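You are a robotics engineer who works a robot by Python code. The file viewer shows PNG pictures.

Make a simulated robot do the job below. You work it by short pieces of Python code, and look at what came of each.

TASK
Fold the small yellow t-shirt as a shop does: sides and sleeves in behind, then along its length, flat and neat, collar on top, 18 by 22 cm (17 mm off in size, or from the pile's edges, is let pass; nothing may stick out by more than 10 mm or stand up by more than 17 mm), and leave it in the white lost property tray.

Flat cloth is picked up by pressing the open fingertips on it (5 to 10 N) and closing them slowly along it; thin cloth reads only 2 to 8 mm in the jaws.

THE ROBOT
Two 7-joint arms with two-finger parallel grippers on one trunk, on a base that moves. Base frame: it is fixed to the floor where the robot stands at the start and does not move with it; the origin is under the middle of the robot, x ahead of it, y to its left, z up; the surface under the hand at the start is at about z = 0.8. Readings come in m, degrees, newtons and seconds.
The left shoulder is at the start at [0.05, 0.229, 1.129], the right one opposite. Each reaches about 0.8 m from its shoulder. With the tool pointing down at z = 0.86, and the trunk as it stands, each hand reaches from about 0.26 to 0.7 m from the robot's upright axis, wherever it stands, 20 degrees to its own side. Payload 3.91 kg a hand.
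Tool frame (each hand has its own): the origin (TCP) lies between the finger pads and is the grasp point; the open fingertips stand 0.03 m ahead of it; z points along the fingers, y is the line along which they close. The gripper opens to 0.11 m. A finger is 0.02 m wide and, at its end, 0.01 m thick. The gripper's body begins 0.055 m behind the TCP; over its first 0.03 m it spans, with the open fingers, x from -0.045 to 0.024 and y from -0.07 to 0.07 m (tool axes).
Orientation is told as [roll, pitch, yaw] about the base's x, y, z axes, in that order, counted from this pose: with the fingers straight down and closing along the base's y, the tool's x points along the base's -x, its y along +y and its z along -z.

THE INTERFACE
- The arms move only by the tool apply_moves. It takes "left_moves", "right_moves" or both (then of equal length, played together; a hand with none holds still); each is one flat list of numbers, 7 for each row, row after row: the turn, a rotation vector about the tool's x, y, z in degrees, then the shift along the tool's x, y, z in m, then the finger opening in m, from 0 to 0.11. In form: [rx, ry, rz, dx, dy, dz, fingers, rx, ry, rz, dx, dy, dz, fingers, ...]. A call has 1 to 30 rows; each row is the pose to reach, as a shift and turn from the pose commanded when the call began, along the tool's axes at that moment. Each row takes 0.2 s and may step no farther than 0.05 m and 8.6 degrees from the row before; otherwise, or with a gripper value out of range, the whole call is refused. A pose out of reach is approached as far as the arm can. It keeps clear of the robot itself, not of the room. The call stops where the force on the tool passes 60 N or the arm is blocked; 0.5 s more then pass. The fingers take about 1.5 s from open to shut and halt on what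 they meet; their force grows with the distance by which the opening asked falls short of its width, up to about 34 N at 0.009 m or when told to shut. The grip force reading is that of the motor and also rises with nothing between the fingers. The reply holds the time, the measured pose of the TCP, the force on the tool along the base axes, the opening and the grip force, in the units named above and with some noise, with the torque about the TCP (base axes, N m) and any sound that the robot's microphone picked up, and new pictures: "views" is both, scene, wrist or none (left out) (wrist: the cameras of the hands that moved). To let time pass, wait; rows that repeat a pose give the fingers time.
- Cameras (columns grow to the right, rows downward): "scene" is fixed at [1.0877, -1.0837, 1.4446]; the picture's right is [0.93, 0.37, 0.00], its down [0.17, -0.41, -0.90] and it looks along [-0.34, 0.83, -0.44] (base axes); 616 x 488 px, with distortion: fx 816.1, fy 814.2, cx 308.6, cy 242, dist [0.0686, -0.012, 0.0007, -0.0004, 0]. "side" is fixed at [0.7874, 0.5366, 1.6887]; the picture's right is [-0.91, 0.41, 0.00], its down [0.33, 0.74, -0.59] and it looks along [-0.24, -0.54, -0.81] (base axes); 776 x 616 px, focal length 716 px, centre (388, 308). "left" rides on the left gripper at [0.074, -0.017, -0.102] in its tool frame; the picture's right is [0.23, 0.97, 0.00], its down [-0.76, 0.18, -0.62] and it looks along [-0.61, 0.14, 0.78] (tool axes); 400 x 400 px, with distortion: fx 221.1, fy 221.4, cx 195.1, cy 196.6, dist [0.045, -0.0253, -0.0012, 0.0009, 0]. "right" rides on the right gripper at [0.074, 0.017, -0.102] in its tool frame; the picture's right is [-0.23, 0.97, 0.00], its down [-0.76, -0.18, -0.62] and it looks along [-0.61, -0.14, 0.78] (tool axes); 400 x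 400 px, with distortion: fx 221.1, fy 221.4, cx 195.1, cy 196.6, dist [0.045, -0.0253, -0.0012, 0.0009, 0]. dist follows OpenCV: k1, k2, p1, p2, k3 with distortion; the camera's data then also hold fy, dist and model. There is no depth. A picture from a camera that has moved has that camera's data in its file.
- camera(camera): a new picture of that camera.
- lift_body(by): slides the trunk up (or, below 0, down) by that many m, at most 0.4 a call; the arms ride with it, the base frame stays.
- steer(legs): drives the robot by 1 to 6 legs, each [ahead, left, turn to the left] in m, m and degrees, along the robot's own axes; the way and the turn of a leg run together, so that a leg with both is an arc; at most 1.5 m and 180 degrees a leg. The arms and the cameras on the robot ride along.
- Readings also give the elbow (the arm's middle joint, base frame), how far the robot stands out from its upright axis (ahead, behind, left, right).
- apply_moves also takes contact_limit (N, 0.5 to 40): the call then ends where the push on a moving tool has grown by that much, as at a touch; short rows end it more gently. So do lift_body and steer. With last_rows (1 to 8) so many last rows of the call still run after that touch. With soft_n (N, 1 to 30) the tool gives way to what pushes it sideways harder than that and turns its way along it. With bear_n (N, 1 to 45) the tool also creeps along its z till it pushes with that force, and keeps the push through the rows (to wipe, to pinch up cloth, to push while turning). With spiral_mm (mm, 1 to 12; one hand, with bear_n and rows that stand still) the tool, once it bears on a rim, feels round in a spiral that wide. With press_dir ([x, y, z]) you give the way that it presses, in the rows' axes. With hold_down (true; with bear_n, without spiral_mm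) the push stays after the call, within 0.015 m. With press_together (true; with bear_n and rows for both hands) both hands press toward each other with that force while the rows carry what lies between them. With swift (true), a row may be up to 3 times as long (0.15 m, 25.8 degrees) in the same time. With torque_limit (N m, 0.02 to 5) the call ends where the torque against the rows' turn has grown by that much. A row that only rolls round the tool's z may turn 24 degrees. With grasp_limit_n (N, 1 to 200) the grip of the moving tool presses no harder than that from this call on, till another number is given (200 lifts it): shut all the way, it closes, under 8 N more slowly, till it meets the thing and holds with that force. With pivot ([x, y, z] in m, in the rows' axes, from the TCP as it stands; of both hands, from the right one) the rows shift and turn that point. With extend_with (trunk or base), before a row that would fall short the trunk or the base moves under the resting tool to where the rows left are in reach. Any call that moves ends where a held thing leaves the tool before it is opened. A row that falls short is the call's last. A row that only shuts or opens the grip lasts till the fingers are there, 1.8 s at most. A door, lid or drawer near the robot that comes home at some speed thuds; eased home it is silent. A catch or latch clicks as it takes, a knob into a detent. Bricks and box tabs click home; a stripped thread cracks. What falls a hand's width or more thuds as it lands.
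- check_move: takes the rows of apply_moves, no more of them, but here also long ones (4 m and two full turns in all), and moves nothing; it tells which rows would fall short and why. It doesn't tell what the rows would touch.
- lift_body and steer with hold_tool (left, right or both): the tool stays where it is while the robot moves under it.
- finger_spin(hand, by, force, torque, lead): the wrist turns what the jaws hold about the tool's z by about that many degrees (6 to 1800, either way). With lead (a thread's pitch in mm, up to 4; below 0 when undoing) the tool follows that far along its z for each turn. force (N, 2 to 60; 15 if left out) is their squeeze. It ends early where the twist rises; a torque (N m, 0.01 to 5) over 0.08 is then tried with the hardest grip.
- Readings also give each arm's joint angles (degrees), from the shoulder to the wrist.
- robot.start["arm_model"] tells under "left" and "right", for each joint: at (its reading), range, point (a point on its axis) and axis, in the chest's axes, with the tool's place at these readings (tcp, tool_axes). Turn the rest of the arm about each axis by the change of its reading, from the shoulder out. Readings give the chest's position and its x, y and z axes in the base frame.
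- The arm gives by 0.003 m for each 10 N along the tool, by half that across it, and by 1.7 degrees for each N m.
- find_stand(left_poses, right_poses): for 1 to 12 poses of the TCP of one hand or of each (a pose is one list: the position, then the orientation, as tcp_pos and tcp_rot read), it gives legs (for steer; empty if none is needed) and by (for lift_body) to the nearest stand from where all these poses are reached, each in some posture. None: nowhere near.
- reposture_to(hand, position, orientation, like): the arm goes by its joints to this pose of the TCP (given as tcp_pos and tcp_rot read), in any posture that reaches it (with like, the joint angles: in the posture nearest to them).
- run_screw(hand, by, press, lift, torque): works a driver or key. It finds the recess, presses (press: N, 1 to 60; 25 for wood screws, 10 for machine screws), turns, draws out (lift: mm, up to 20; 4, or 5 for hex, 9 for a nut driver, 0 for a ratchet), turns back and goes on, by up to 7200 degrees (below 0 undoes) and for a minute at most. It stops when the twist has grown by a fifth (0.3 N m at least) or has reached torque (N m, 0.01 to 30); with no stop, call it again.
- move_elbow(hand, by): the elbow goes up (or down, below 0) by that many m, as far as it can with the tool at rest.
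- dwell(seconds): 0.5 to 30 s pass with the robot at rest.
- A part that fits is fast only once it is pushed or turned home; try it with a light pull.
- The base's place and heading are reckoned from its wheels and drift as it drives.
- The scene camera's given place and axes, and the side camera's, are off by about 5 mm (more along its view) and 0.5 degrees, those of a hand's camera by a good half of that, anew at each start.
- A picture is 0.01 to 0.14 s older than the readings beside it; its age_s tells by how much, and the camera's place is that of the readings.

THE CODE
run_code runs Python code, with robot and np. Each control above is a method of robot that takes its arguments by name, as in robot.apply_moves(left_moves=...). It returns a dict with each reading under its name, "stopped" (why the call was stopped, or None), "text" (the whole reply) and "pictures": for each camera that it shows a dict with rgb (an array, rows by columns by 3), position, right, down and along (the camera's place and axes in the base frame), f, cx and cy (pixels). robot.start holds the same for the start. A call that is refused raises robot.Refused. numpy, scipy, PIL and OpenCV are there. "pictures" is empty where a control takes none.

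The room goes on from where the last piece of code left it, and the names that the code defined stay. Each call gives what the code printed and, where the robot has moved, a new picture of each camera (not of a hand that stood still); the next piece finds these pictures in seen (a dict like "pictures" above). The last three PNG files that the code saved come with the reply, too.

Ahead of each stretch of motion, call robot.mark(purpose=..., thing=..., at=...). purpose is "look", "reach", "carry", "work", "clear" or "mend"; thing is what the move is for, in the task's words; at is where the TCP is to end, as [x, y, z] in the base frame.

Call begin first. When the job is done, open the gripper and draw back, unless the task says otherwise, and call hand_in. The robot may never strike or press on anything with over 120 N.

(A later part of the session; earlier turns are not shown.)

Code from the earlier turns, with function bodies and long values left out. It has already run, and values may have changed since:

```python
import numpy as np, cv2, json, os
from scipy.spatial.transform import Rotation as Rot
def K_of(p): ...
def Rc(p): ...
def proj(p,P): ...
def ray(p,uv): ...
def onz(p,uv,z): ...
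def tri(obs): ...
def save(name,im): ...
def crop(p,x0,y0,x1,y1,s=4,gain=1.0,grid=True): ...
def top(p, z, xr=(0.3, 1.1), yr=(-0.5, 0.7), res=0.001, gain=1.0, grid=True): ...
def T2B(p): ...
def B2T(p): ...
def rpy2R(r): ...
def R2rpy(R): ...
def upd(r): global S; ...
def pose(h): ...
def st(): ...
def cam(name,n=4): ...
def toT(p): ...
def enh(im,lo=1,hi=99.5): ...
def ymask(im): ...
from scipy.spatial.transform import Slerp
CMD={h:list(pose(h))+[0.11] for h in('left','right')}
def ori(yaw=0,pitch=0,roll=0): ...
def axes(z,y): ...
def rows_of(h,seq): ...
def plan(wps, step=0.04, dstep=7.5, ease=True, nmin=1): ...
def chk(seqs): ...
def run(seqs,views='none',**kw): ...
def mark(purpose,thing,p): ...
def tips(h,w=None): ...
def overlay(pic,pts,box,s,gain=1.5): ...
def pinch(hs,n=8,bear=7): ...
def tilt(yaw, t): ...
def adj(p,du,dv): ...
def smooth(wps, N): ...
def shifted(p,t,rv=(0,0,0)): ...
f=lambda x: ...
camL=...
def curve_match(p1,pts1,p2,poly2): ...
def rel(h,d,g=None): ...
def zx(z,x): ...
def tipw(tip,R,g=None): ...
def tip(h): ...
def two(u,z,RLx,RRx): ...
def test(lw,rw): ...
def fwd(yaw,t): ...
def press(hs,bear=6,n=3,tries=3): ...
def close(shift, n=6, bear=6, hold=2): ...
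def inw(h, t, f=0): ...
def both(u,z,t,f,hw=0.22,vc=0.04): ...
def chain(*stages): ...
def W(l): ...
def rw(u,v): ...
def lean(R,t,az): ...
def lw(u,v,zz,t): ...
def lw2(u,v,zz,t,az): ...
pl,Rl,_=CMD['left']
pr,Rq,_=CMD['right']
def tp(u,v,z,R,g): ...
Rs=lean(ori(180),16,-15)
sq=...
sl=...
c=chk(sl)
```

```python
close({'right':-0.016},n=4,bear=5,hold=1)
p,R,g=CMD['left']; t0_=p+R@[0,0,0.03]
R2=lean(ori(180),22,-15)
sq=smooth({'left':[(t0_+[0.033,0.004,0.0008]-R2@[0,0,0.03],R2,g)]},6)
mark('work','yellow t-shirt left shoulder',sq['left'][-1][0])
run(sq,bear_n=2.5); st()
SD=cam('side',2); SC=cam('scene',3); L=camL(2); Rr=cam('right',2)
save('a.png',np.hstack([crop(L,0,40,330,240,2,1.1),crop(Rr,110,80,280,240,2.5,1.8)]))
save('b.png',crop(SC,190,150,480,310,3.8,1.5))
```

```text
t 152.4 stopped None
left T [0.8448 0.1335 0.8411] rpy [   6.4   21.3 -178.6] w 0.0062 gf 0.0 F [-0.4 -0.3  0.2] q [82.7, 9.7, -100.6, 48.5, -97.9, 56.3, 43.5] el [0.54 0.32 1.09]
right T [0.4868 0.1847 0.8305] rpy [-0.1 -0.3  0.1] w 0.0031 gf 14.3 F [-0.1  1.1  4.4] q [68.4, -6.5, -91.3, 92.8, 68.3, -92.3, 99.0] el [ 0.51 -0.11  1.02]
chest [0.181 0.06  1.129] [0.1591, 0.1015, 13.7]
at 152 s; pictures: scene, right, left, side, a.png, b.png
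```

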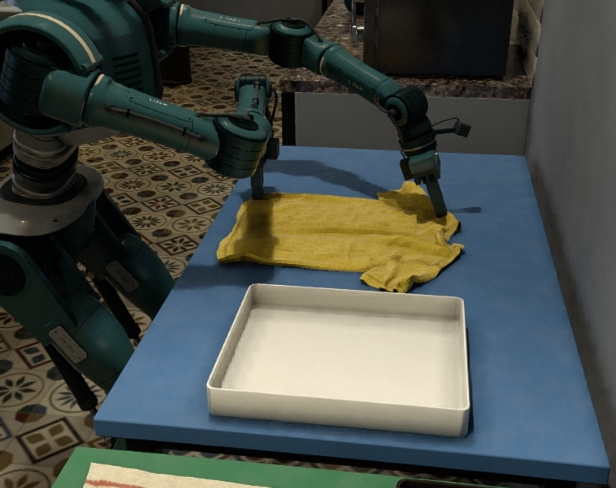

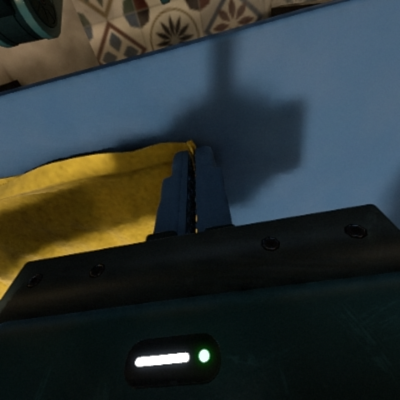

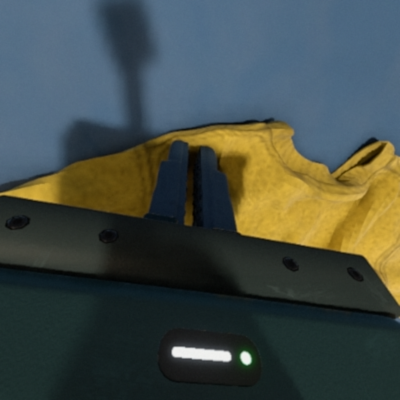

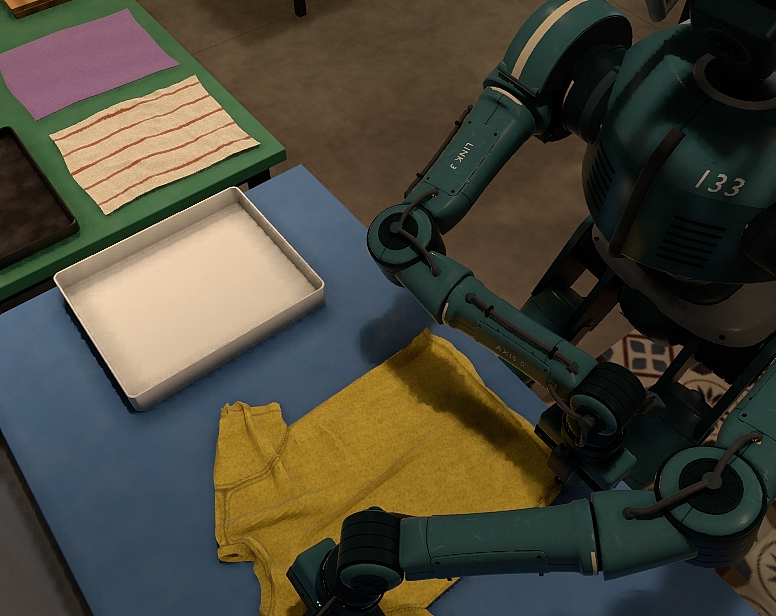

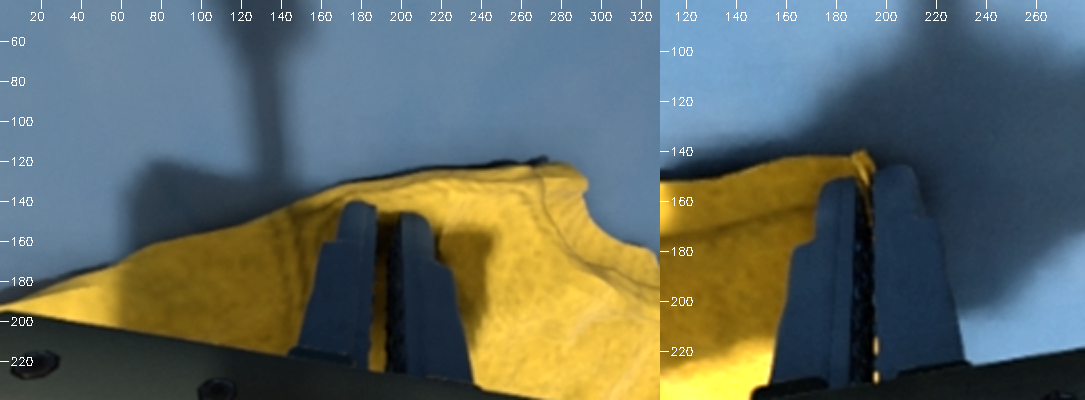

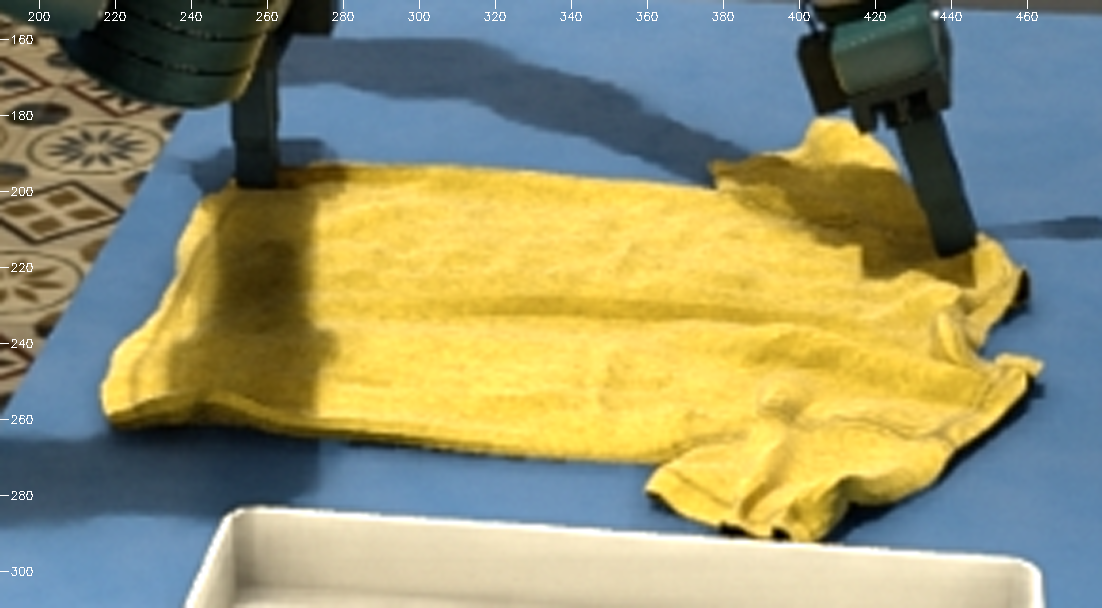

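```python
import inspect
st()
SC=cam('scene',4); SD=cam('side',4); L=camL(3); Rr=cam('right',3)
save('a.png',top(adj(SD,1,3.5),0.803,(0.40,1.0),(-0.30,0.36),0.0007,1.0))
save('b.png',crop(L,0,0,400,400,2,1.0))
save('c.png',crop(SC,100,100,616,400,2,1.0))
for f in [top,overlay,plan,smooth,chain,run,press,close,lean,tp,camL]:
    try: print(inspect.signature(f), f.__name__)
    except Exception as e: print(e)
```

```text
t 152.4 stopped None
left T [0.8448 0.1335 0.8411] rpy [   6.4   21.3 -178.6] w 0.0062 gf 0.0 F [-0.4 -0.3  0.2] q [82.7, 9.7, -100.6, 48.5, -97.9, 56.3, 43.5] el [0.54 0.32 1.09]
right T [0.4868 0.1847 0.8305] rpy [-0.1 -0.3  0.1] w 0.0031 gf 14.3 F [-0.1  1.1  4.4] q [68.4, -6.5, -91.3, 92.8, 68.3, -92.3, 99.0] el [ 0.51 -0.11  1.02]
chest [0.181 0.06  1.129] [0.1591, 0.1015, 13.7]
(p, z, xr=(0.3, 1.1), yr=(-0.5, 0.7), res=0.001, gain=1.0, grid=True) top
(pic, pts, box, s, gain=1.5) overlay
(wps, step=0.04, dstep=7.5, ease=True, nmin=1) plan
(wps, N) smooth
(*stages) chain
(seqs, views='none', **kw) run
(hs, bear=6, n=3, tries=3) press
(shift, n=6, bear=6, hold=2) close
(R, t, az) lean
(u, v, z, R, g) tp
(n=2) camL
at 152 s; pictures: a.png, b.png, c.png
```

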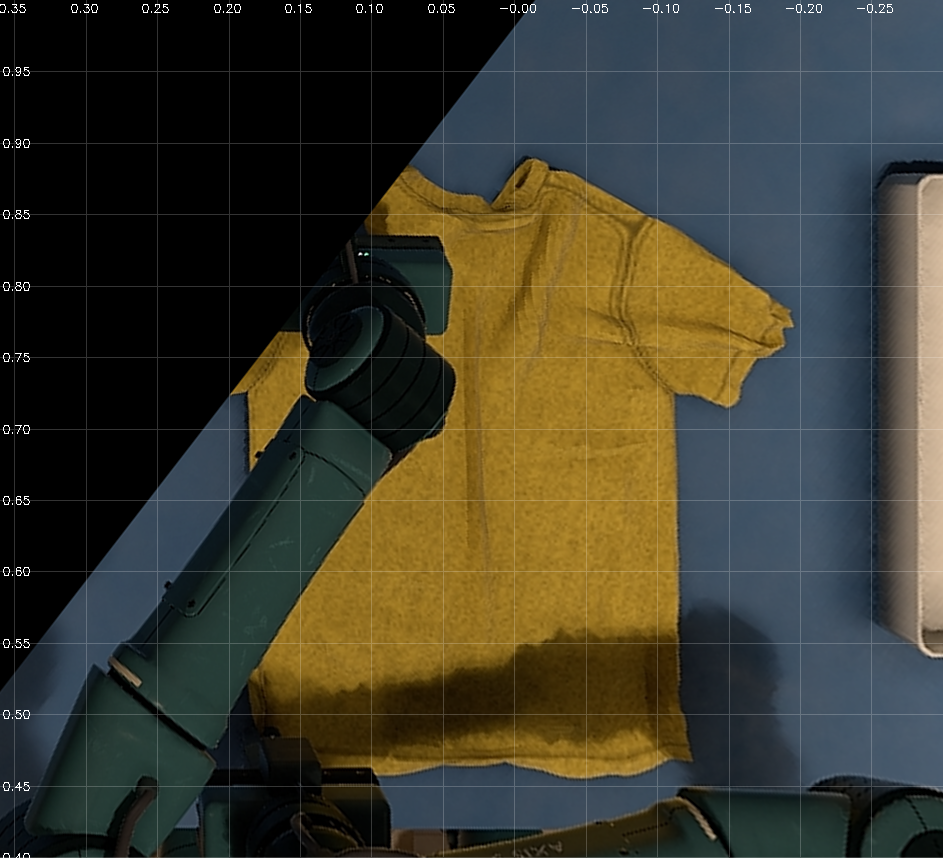

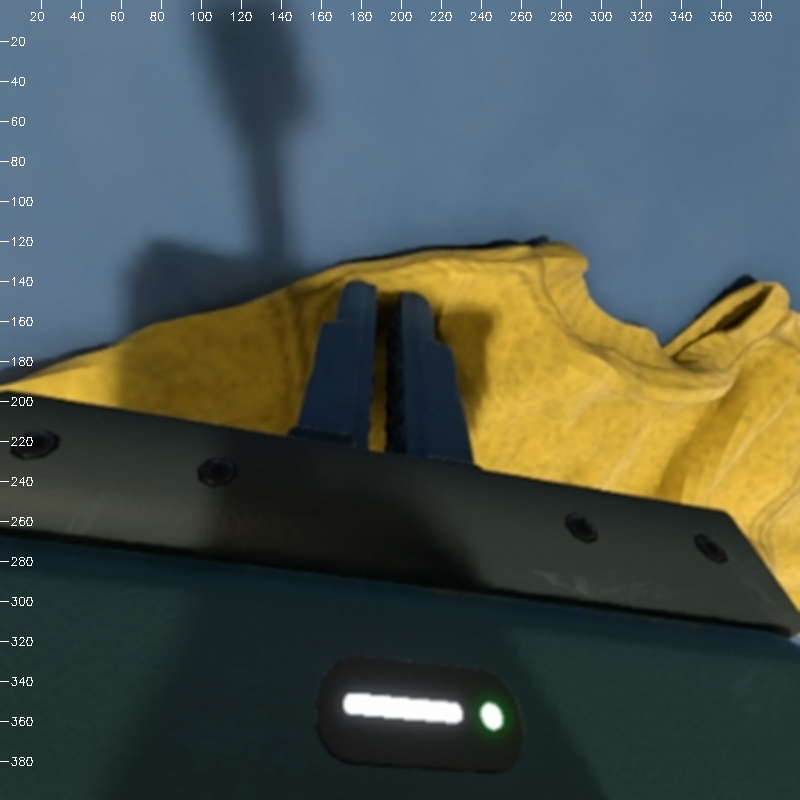

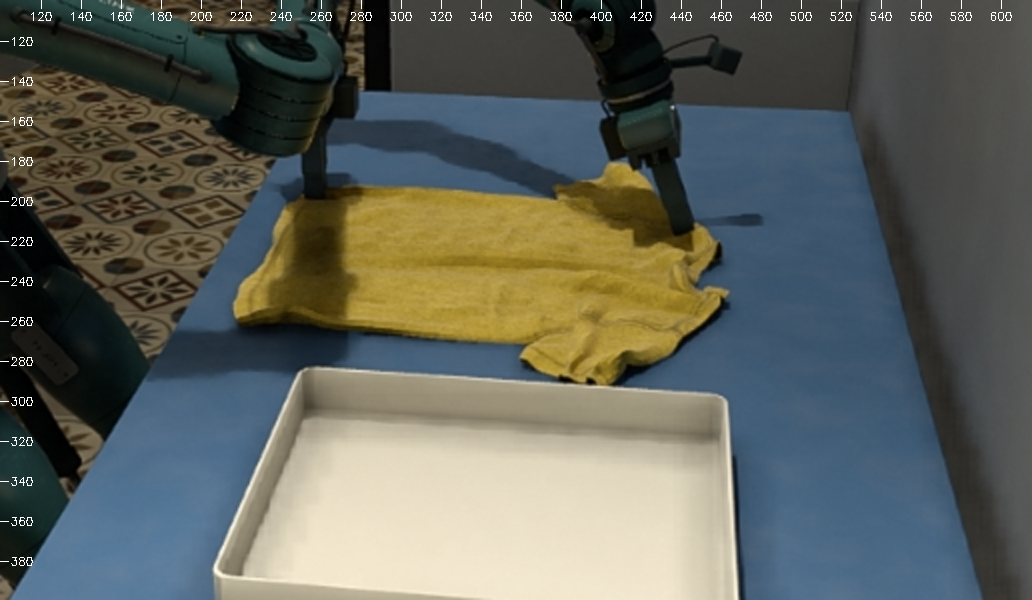

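```python
SC=cam('scene',8)
save('a.png',top(adj(SC,-5,2),0.804,(0.40,1.0),(-0.30,0.36),0.0007,1.1))
save('b.png',crop(SC,360,160,480,260,8,1.1))
```

```text
at 152 s; pictures: a.png, b.png
```

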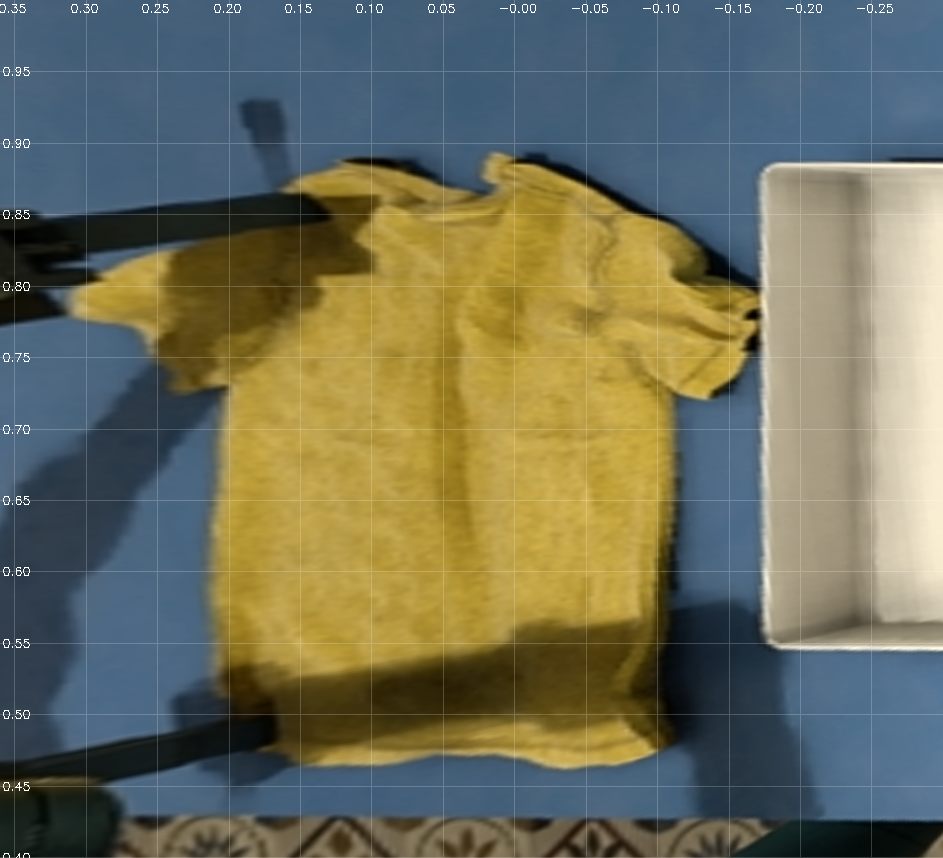

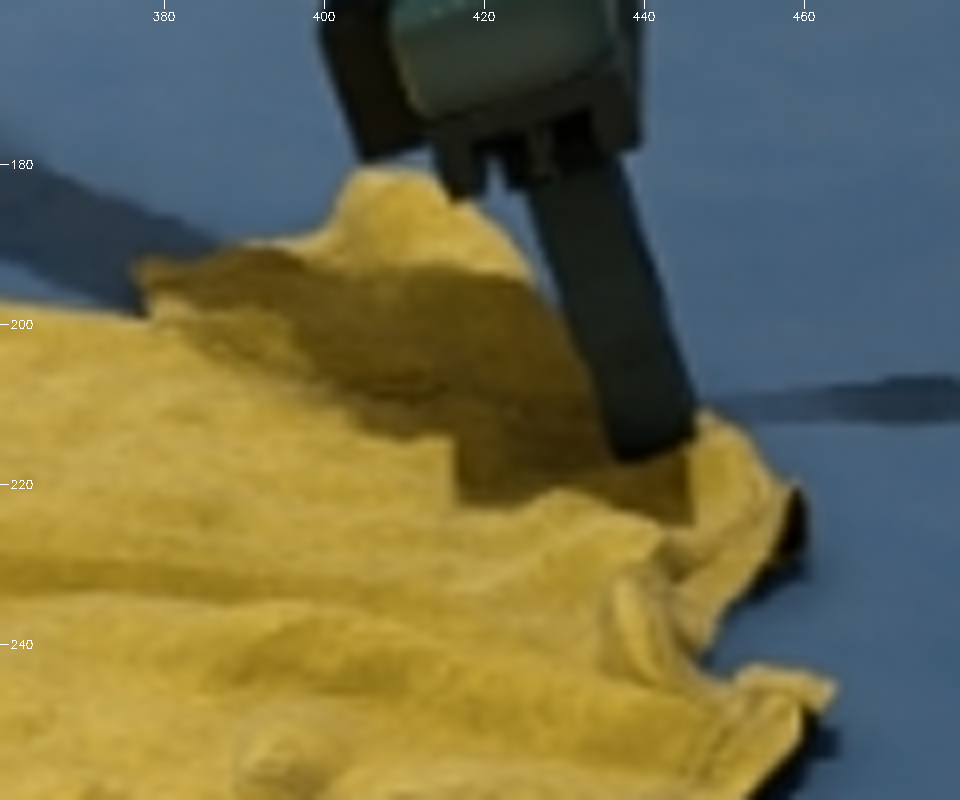

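```python
tgt=(0.785,0.255,0.885)
sq=smooth({'left':[((0.838,0.140,0.875),lean(ori(180),18,-15),0.012),((0.805,0.21,0.895),lean(ori(180),6,-15),0.03),(tgt,ori(180),0.045)]},9)
print(chk(sq)[:300])
mark('reach','left sleeve of the yellow t-shirt',tgt)
run(sq); st()
L=camL(4); SC=cam('scene',6); SD=cam('side',3)
save('a.png',top(L,0.806,(0.62,0.95),(0.0,0.36),0.0004,1.0))
save('b.png',crop(L,0,0,400,400,2,1.0))
save('c.png',crop(SC,340,140,490,300,6,1.1))
```

```text
every row is in reach
t 154.8 stopped None
left T [0.7853 0.2551 0.8847] rpy [ -0.2  -0.2 179.8] w 0.0437 gf 0.1 F [-0.6 -0.3  0.2] q [88.3, 23.4, -98.7, 55.3, -86.0, 81.7, 31.5] el [0.52 0.39 1.12]
right T [0.4869 0.1845 0.8305] rpy [-0.1 -0.3  0.1] w 0.0031 gf 14.2 F [-0.1  1.3  4.7] q [68.3, -6.5, -91.3, 92.8, 68.3, -92.3, 99.0] el [ 0.51 -0.11  1.02]
chest [0.181 0.06  1.129] [0.1591, 0.1015, 13.7]
at 155 s; pictures: scene, left, side, a.png, b.png, c.png
```

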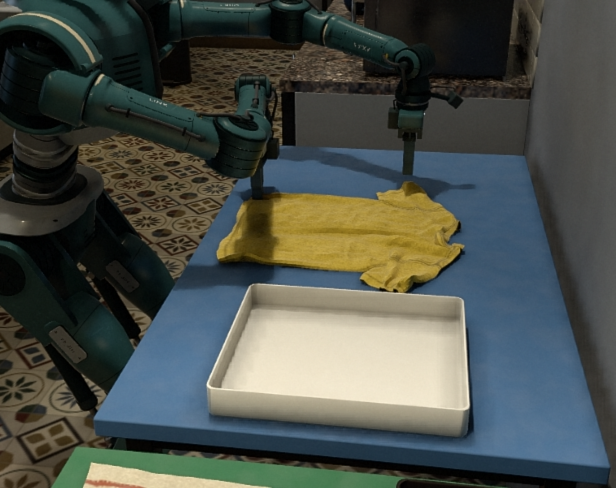

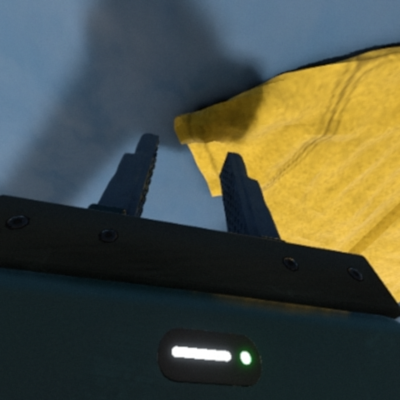

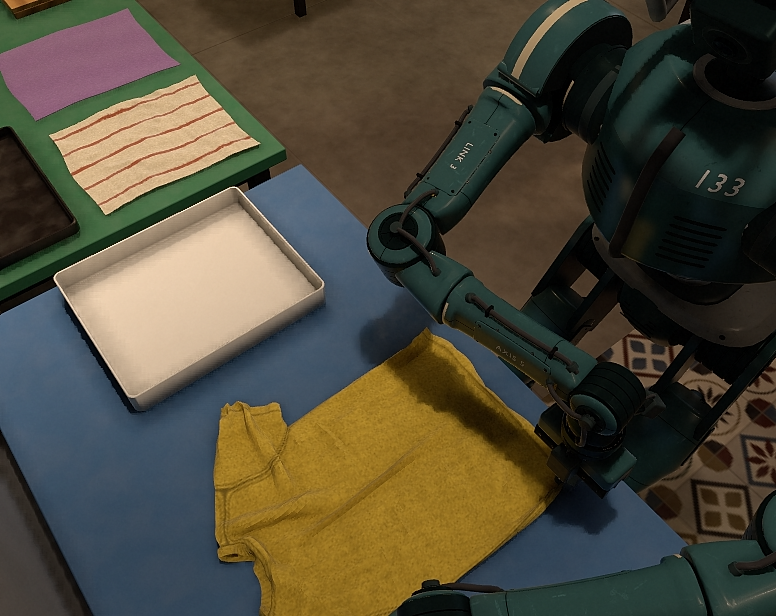

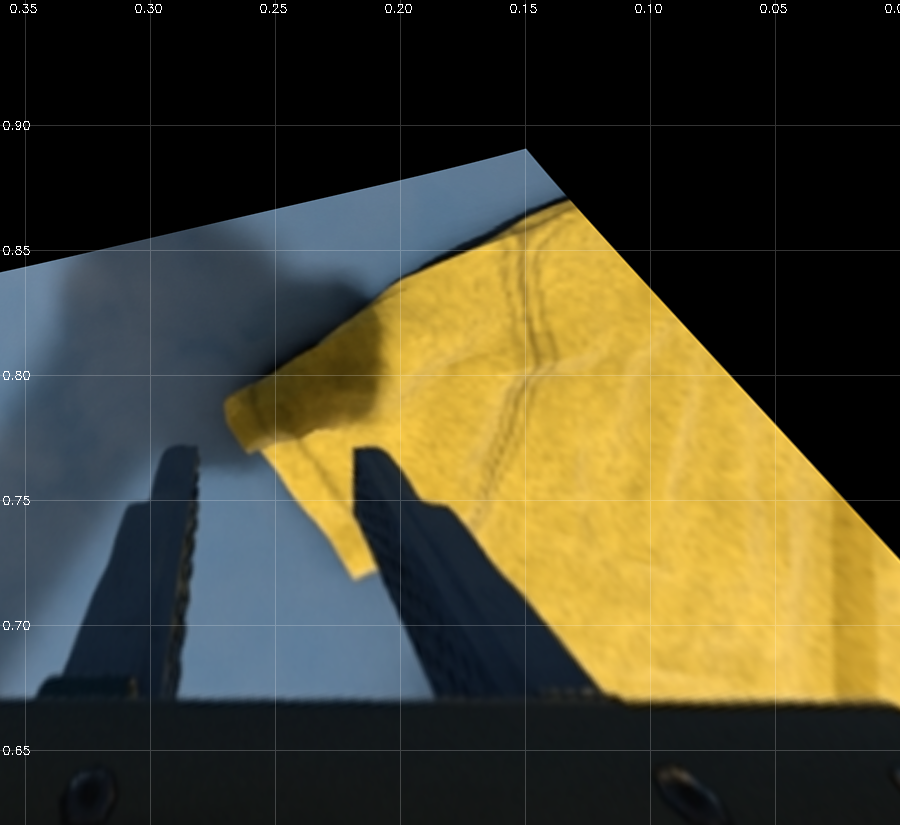

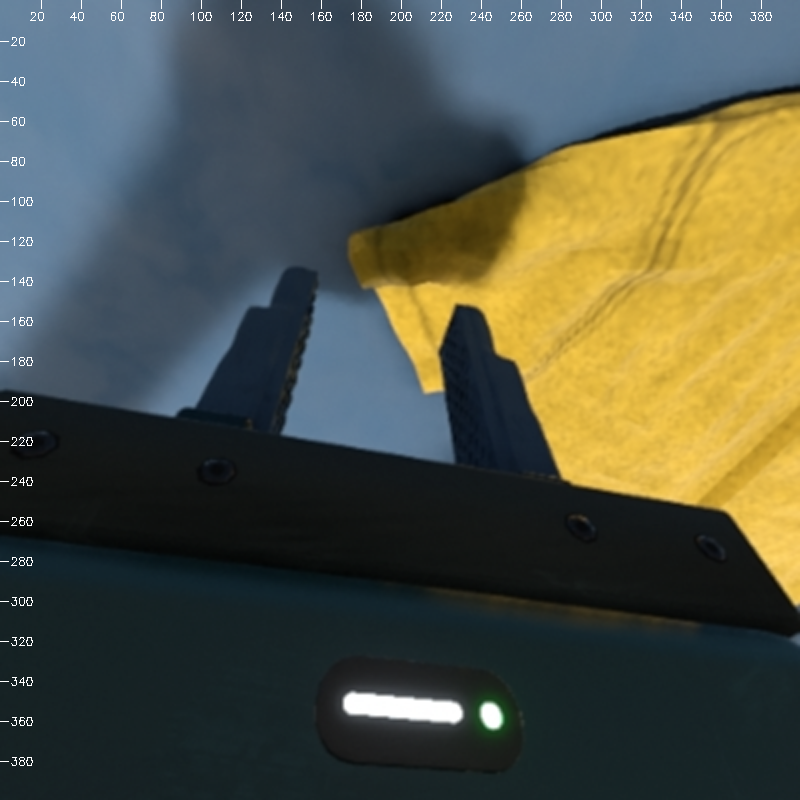

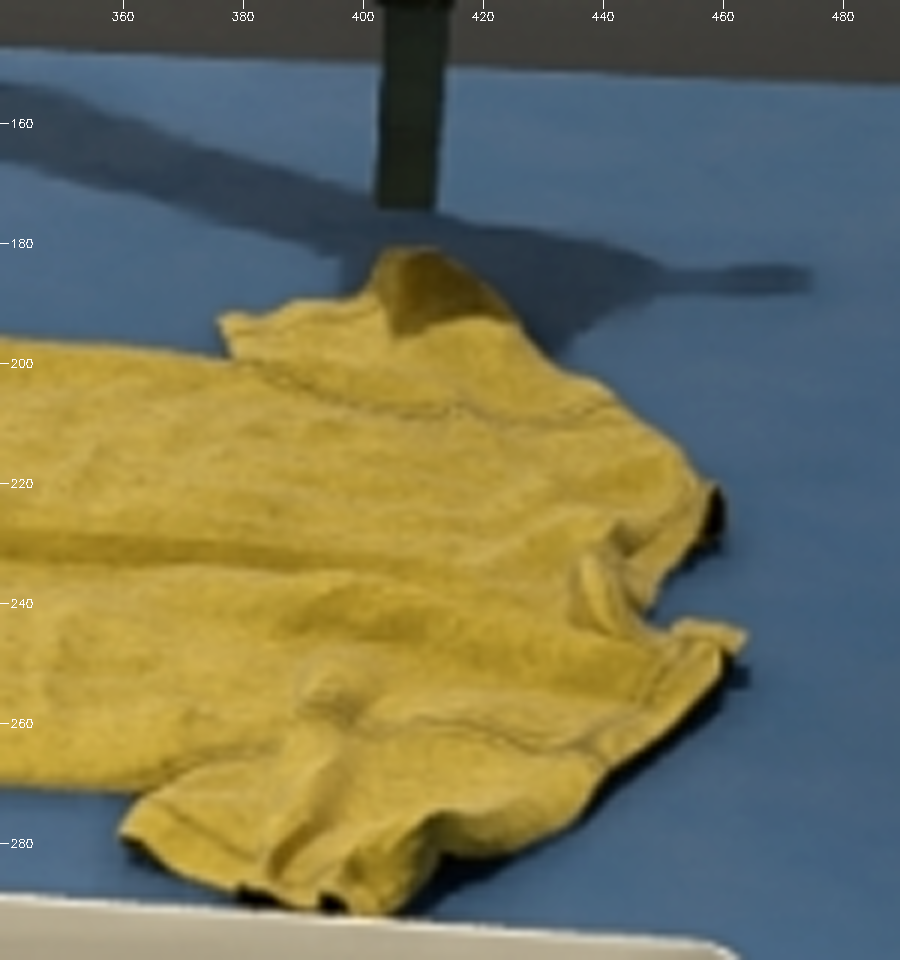

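```python
tgt=(0.784,0.2545,0.838)
mark('reach','left sleeve of the yellow t-shirt',(0.784,0.237,0.835))
run(smooth({'left':[(tgt,ori(180),0.040)]},5))
press(['left'],5,3)
close({'left':0.0175},n=4,bear=5,hold=1); st()
L=camL(4); SC=cam('scene',6); Rr=cam('right',3)
save('b.png',crop(L,60,20,400,260,3,1.0))
save('c.png',crop(SC,340,140,490,300,6,1.1))
save('a.png',crop(Rr,0,0,400,260,2,1.0))
```

```text
press {'left': (np.float64(0.8389), array([-0.8,  0.5,  4.5]))}
t 158.4 stopped None
left T [0.7849 0.2375 0.8387] rpy [ -0.2   0.2 179.8] w 0.0027 gf 11.3 F [-0.7  1.   5.5] q [83.8, 20.2, -99.5, 52.3, -87.8, 77.2, 32.3] el [0.53 0.38 1.09]
right T [0.4869 0.1843 0.8303] rpy [-0.1 -0.4  0.1] w 0.0031 gf 13.5 F [0.3 1.1 4.2] q [68.3, -6.5, -91.3, 92.8, 68.3, -92.3, 99.0] el [ 0.51 -0.11  1.02]
chest [0.18  0.06  1.129] [0.1591, 0.1016, 13.7]
at 158 s; pictures: scene, left, side, b.png, c.png, a.png
```

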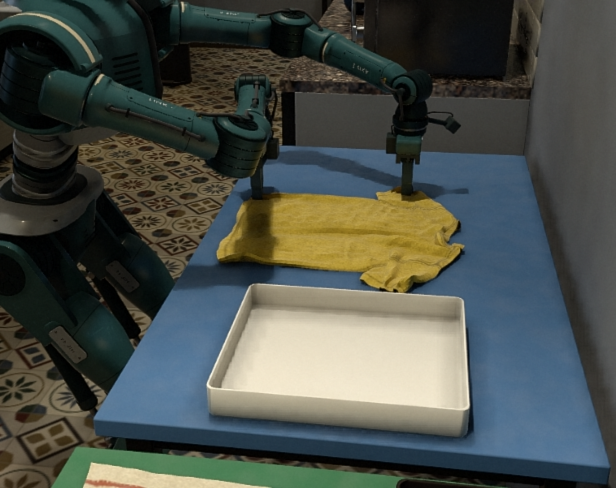

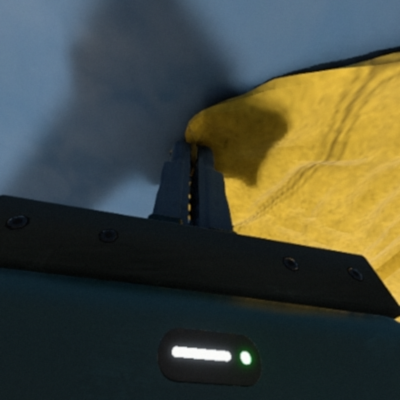

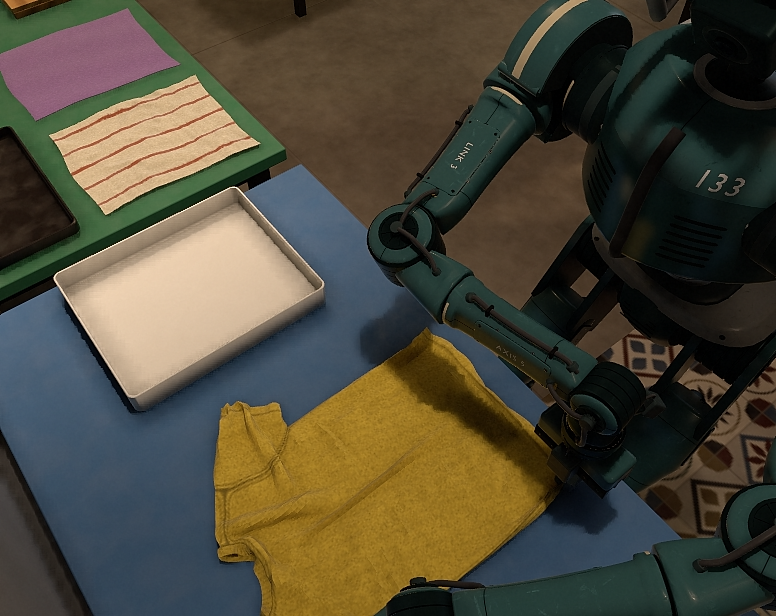

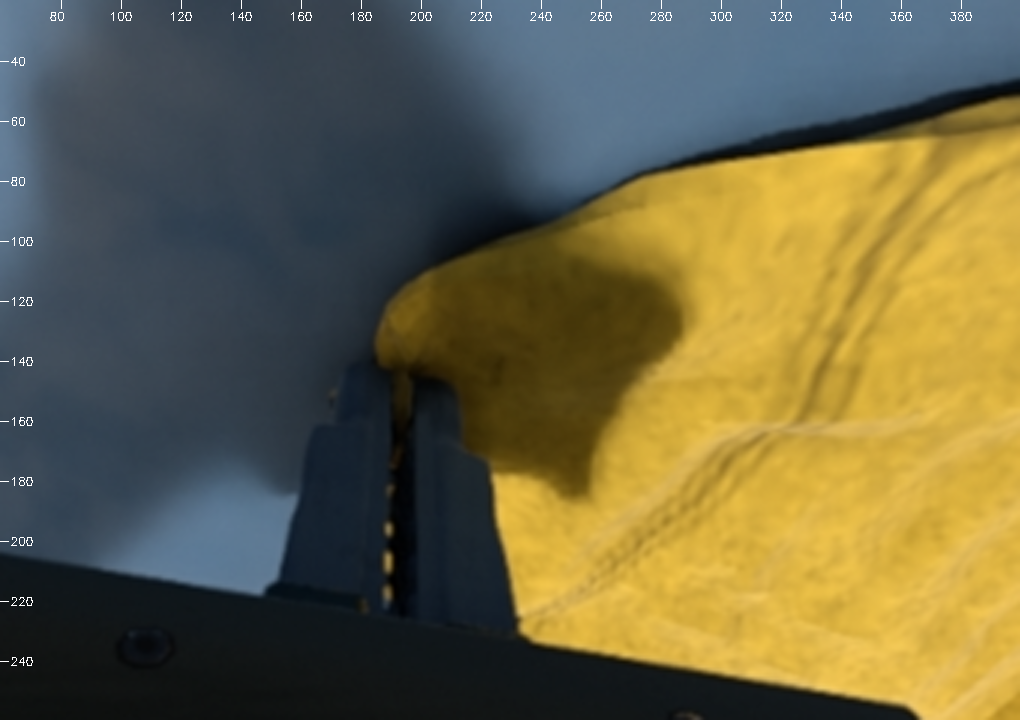

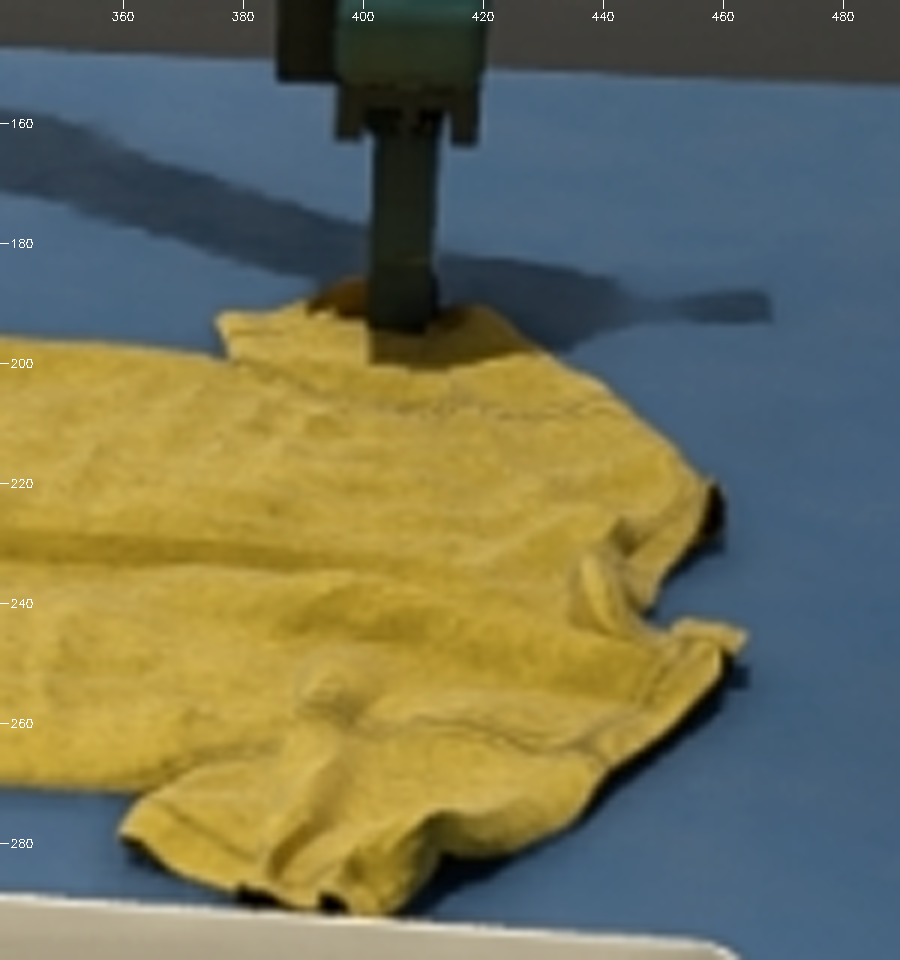

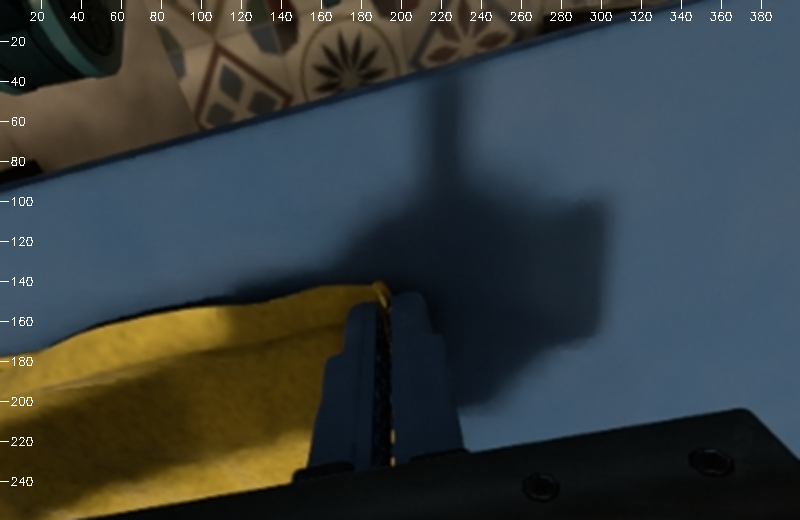

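```python
def side_fold(spec,N=16):
    # spec: {hand:(e_u,e_v,e_z(tip),h,R_end)}
    out={}
    for h,(eu,ev,ez,hh,Re) in spec.items():
        p,R,g=CMD[h]; t0=p+R@[0,0,0.03]
        sl=Slerp([0,1],Rot.from_matrix([R,Re])); rows=[]
        for k in range(1,N+1):
            x=k/N; x=0.6*(x*x*(3-2*x))+0.4*x; th=np.pi*x
            s=(1-np.cos(th))/2
            tip=np.array([t0[0]+(eu-t0[0])*s,t0[1]+(ev-t0[1])*s,t0[2]+(ez-t0[2])*s+hh*np.sin(th)])
            y=np.clip((x-0.25)/0.75,0,1)
            Rk=sl(y).as_matrix(); rows.append((tip-Rk@[0,0,0.03],Rk,0.0))
        out[h]=rows
    return out
sq=side_fold({'right':(0.485,0.096,0.815,0.034,lean(ori(0),40,90)),'left':(0.786,0.027,0.819,0.072,ori(180))},16)
print(chk(sq)[:600])
for h in sq: print(h,np.array([s[0]+s[1]@[0,0,0.03] for s in sq[h]]).round(3)[::2])
```

```text
left hand would fall short: row 13, 14, 15, 16 (row 13: the arm is stretched; short by 0.005 m and 0.0 degrees; no clear posture reaches the last pose from here; it does with the base 0.1 m ahead and 0.0 to the left; it does with the tool turned by [7.0, -29.0, 0.0] degrees about the base axes; with extend_with the robot looks for a place from which the rows are in reach)
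right [[0.487 0.185 0.804]
 [0.487 0.181 0.815]
 [0.487 0.17  0.828]
 [0.486 0.152 0.839]
 [0.486 0.129 0.842]
 [0.485 0.11  0.838]
 [0.485 0.1   0.828]
 [0.485 0.096 0.818]]
left [[0.785 0.237 0.816]
 [0.785 0.229 0.838]
 [0.785 0.203 0.863]
 [0.785 0.159 0.882]
 [0.786 0.106 0.885]
 [0.786 0.061 0.87 ]
 [0.786 0.036 0.847]
 [0.786 0.028 0.826]]
at 158 s; pictures: scene, side
```

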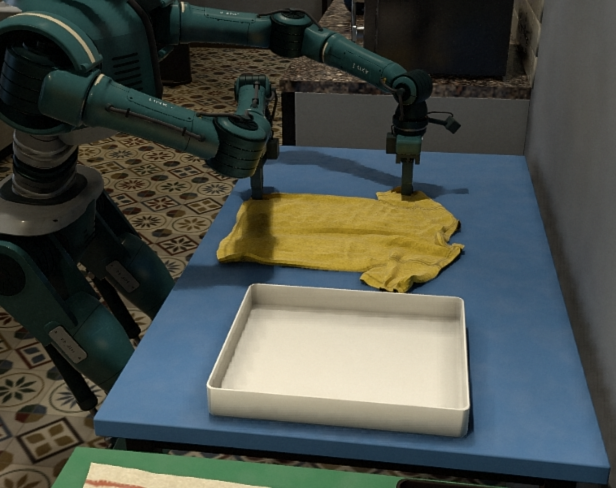

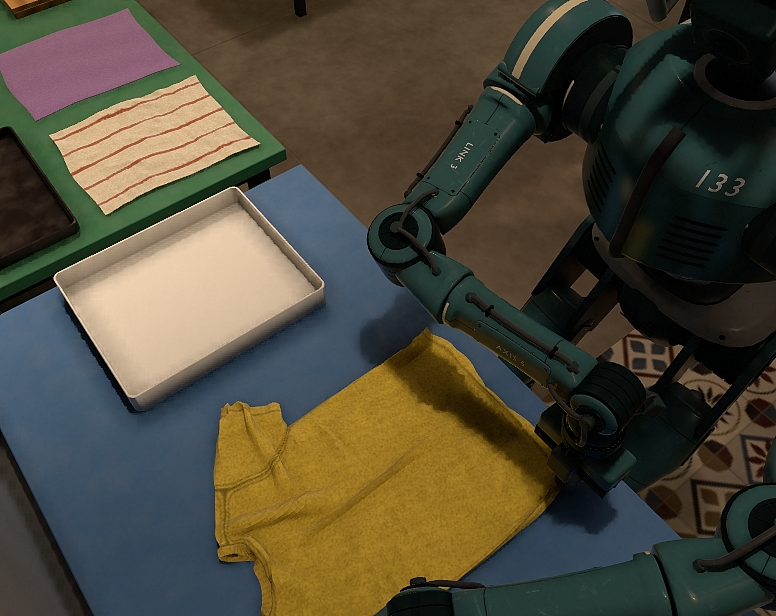

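```python
for t,az in [(8,0),(12,0),(12,-20),(16,0),(16,-20),(20,10),(20,0)]:
    sq=side_fold({'right':(0.485,0.096,0.815,0.034,lean(ori(0),40,90)),'left':(0.786,0.020,0.819,0.072,lean(ori(180),t,az))},16)
    print(t,az,chk(sq)[:170])
```

```text
8 0 every row is in reach
12 0 every row is in reach
12 -20 every row is in reach
16 0 every row is in reach
16 -20 every row is in reach
20 10 every row is in reach
20 0 every row is in reach
at 158 s; pictures: scene, side
```

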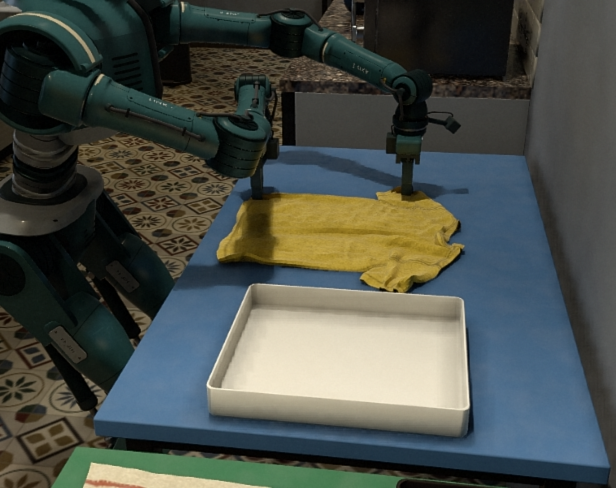

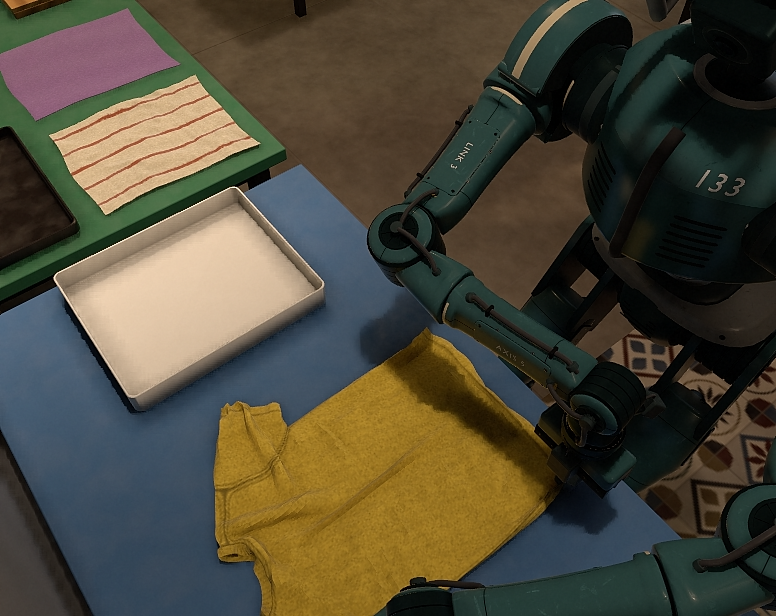

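```python
sq=side_fold({'right':(0.485,0.096,0.815,0.034,lean(ori(0),40,90)),'left':(0.786,0.027,0.821,0.072,lean(ori(180),12,0))},16)
mark('work','left side and sleeve of the yellow t-shirt',sq['left'][-1][0])
run(sq); st()
def look3(box=(0.40,1.0,-0.25,0.30)):
    global L,SC,SD,Rr
    L=camL(3); SC=cam('scene',6); Rr=cam('right',3); SD=cam('side',4)
look3()
save('a.png',top(adj(SD,1,3.5),0.805,(0.40,1.0),(-0.30,0.36),0.0007,1.0))
save('b.png',np.hstack([np.array(crop(L,0,0,400,280,2,1.0)),np.array(crop(Rr,0,0,400,280,2,1.2))]))
save('c.png',crop(SC,200,140,490,310,4,1.1))
```

```text
t 162.1 stopped None
left T [0.7796 0.0263 0.8478] rpy [-1.000e-01  1.180e+01 -1.799e+02] w 0.0027 gf 11.7 F [-0.4 -0.1  0.6] q [84.0, -5.9, -101.5, 43.7, -95.8, 70.8, 52.4] el [0.54 0.24 1.09]
right T [0.4856 0.0747 0.8354] rpy [40.   0.1  0.1] w 0.0027 gf 12.2 F [-0.1  0.3 -0.5] q [51.1, 37.7, -80.8, 124.5, 62.0, -54.5, 81.2] el [ 0.43 -0.34  0.97]
chest [0.181 0.06  1.13 ] [0.1591, 0.1015, 13.7]
at 162 s; pictures: scene, right, left, side, a.png, b.png, c.png
```

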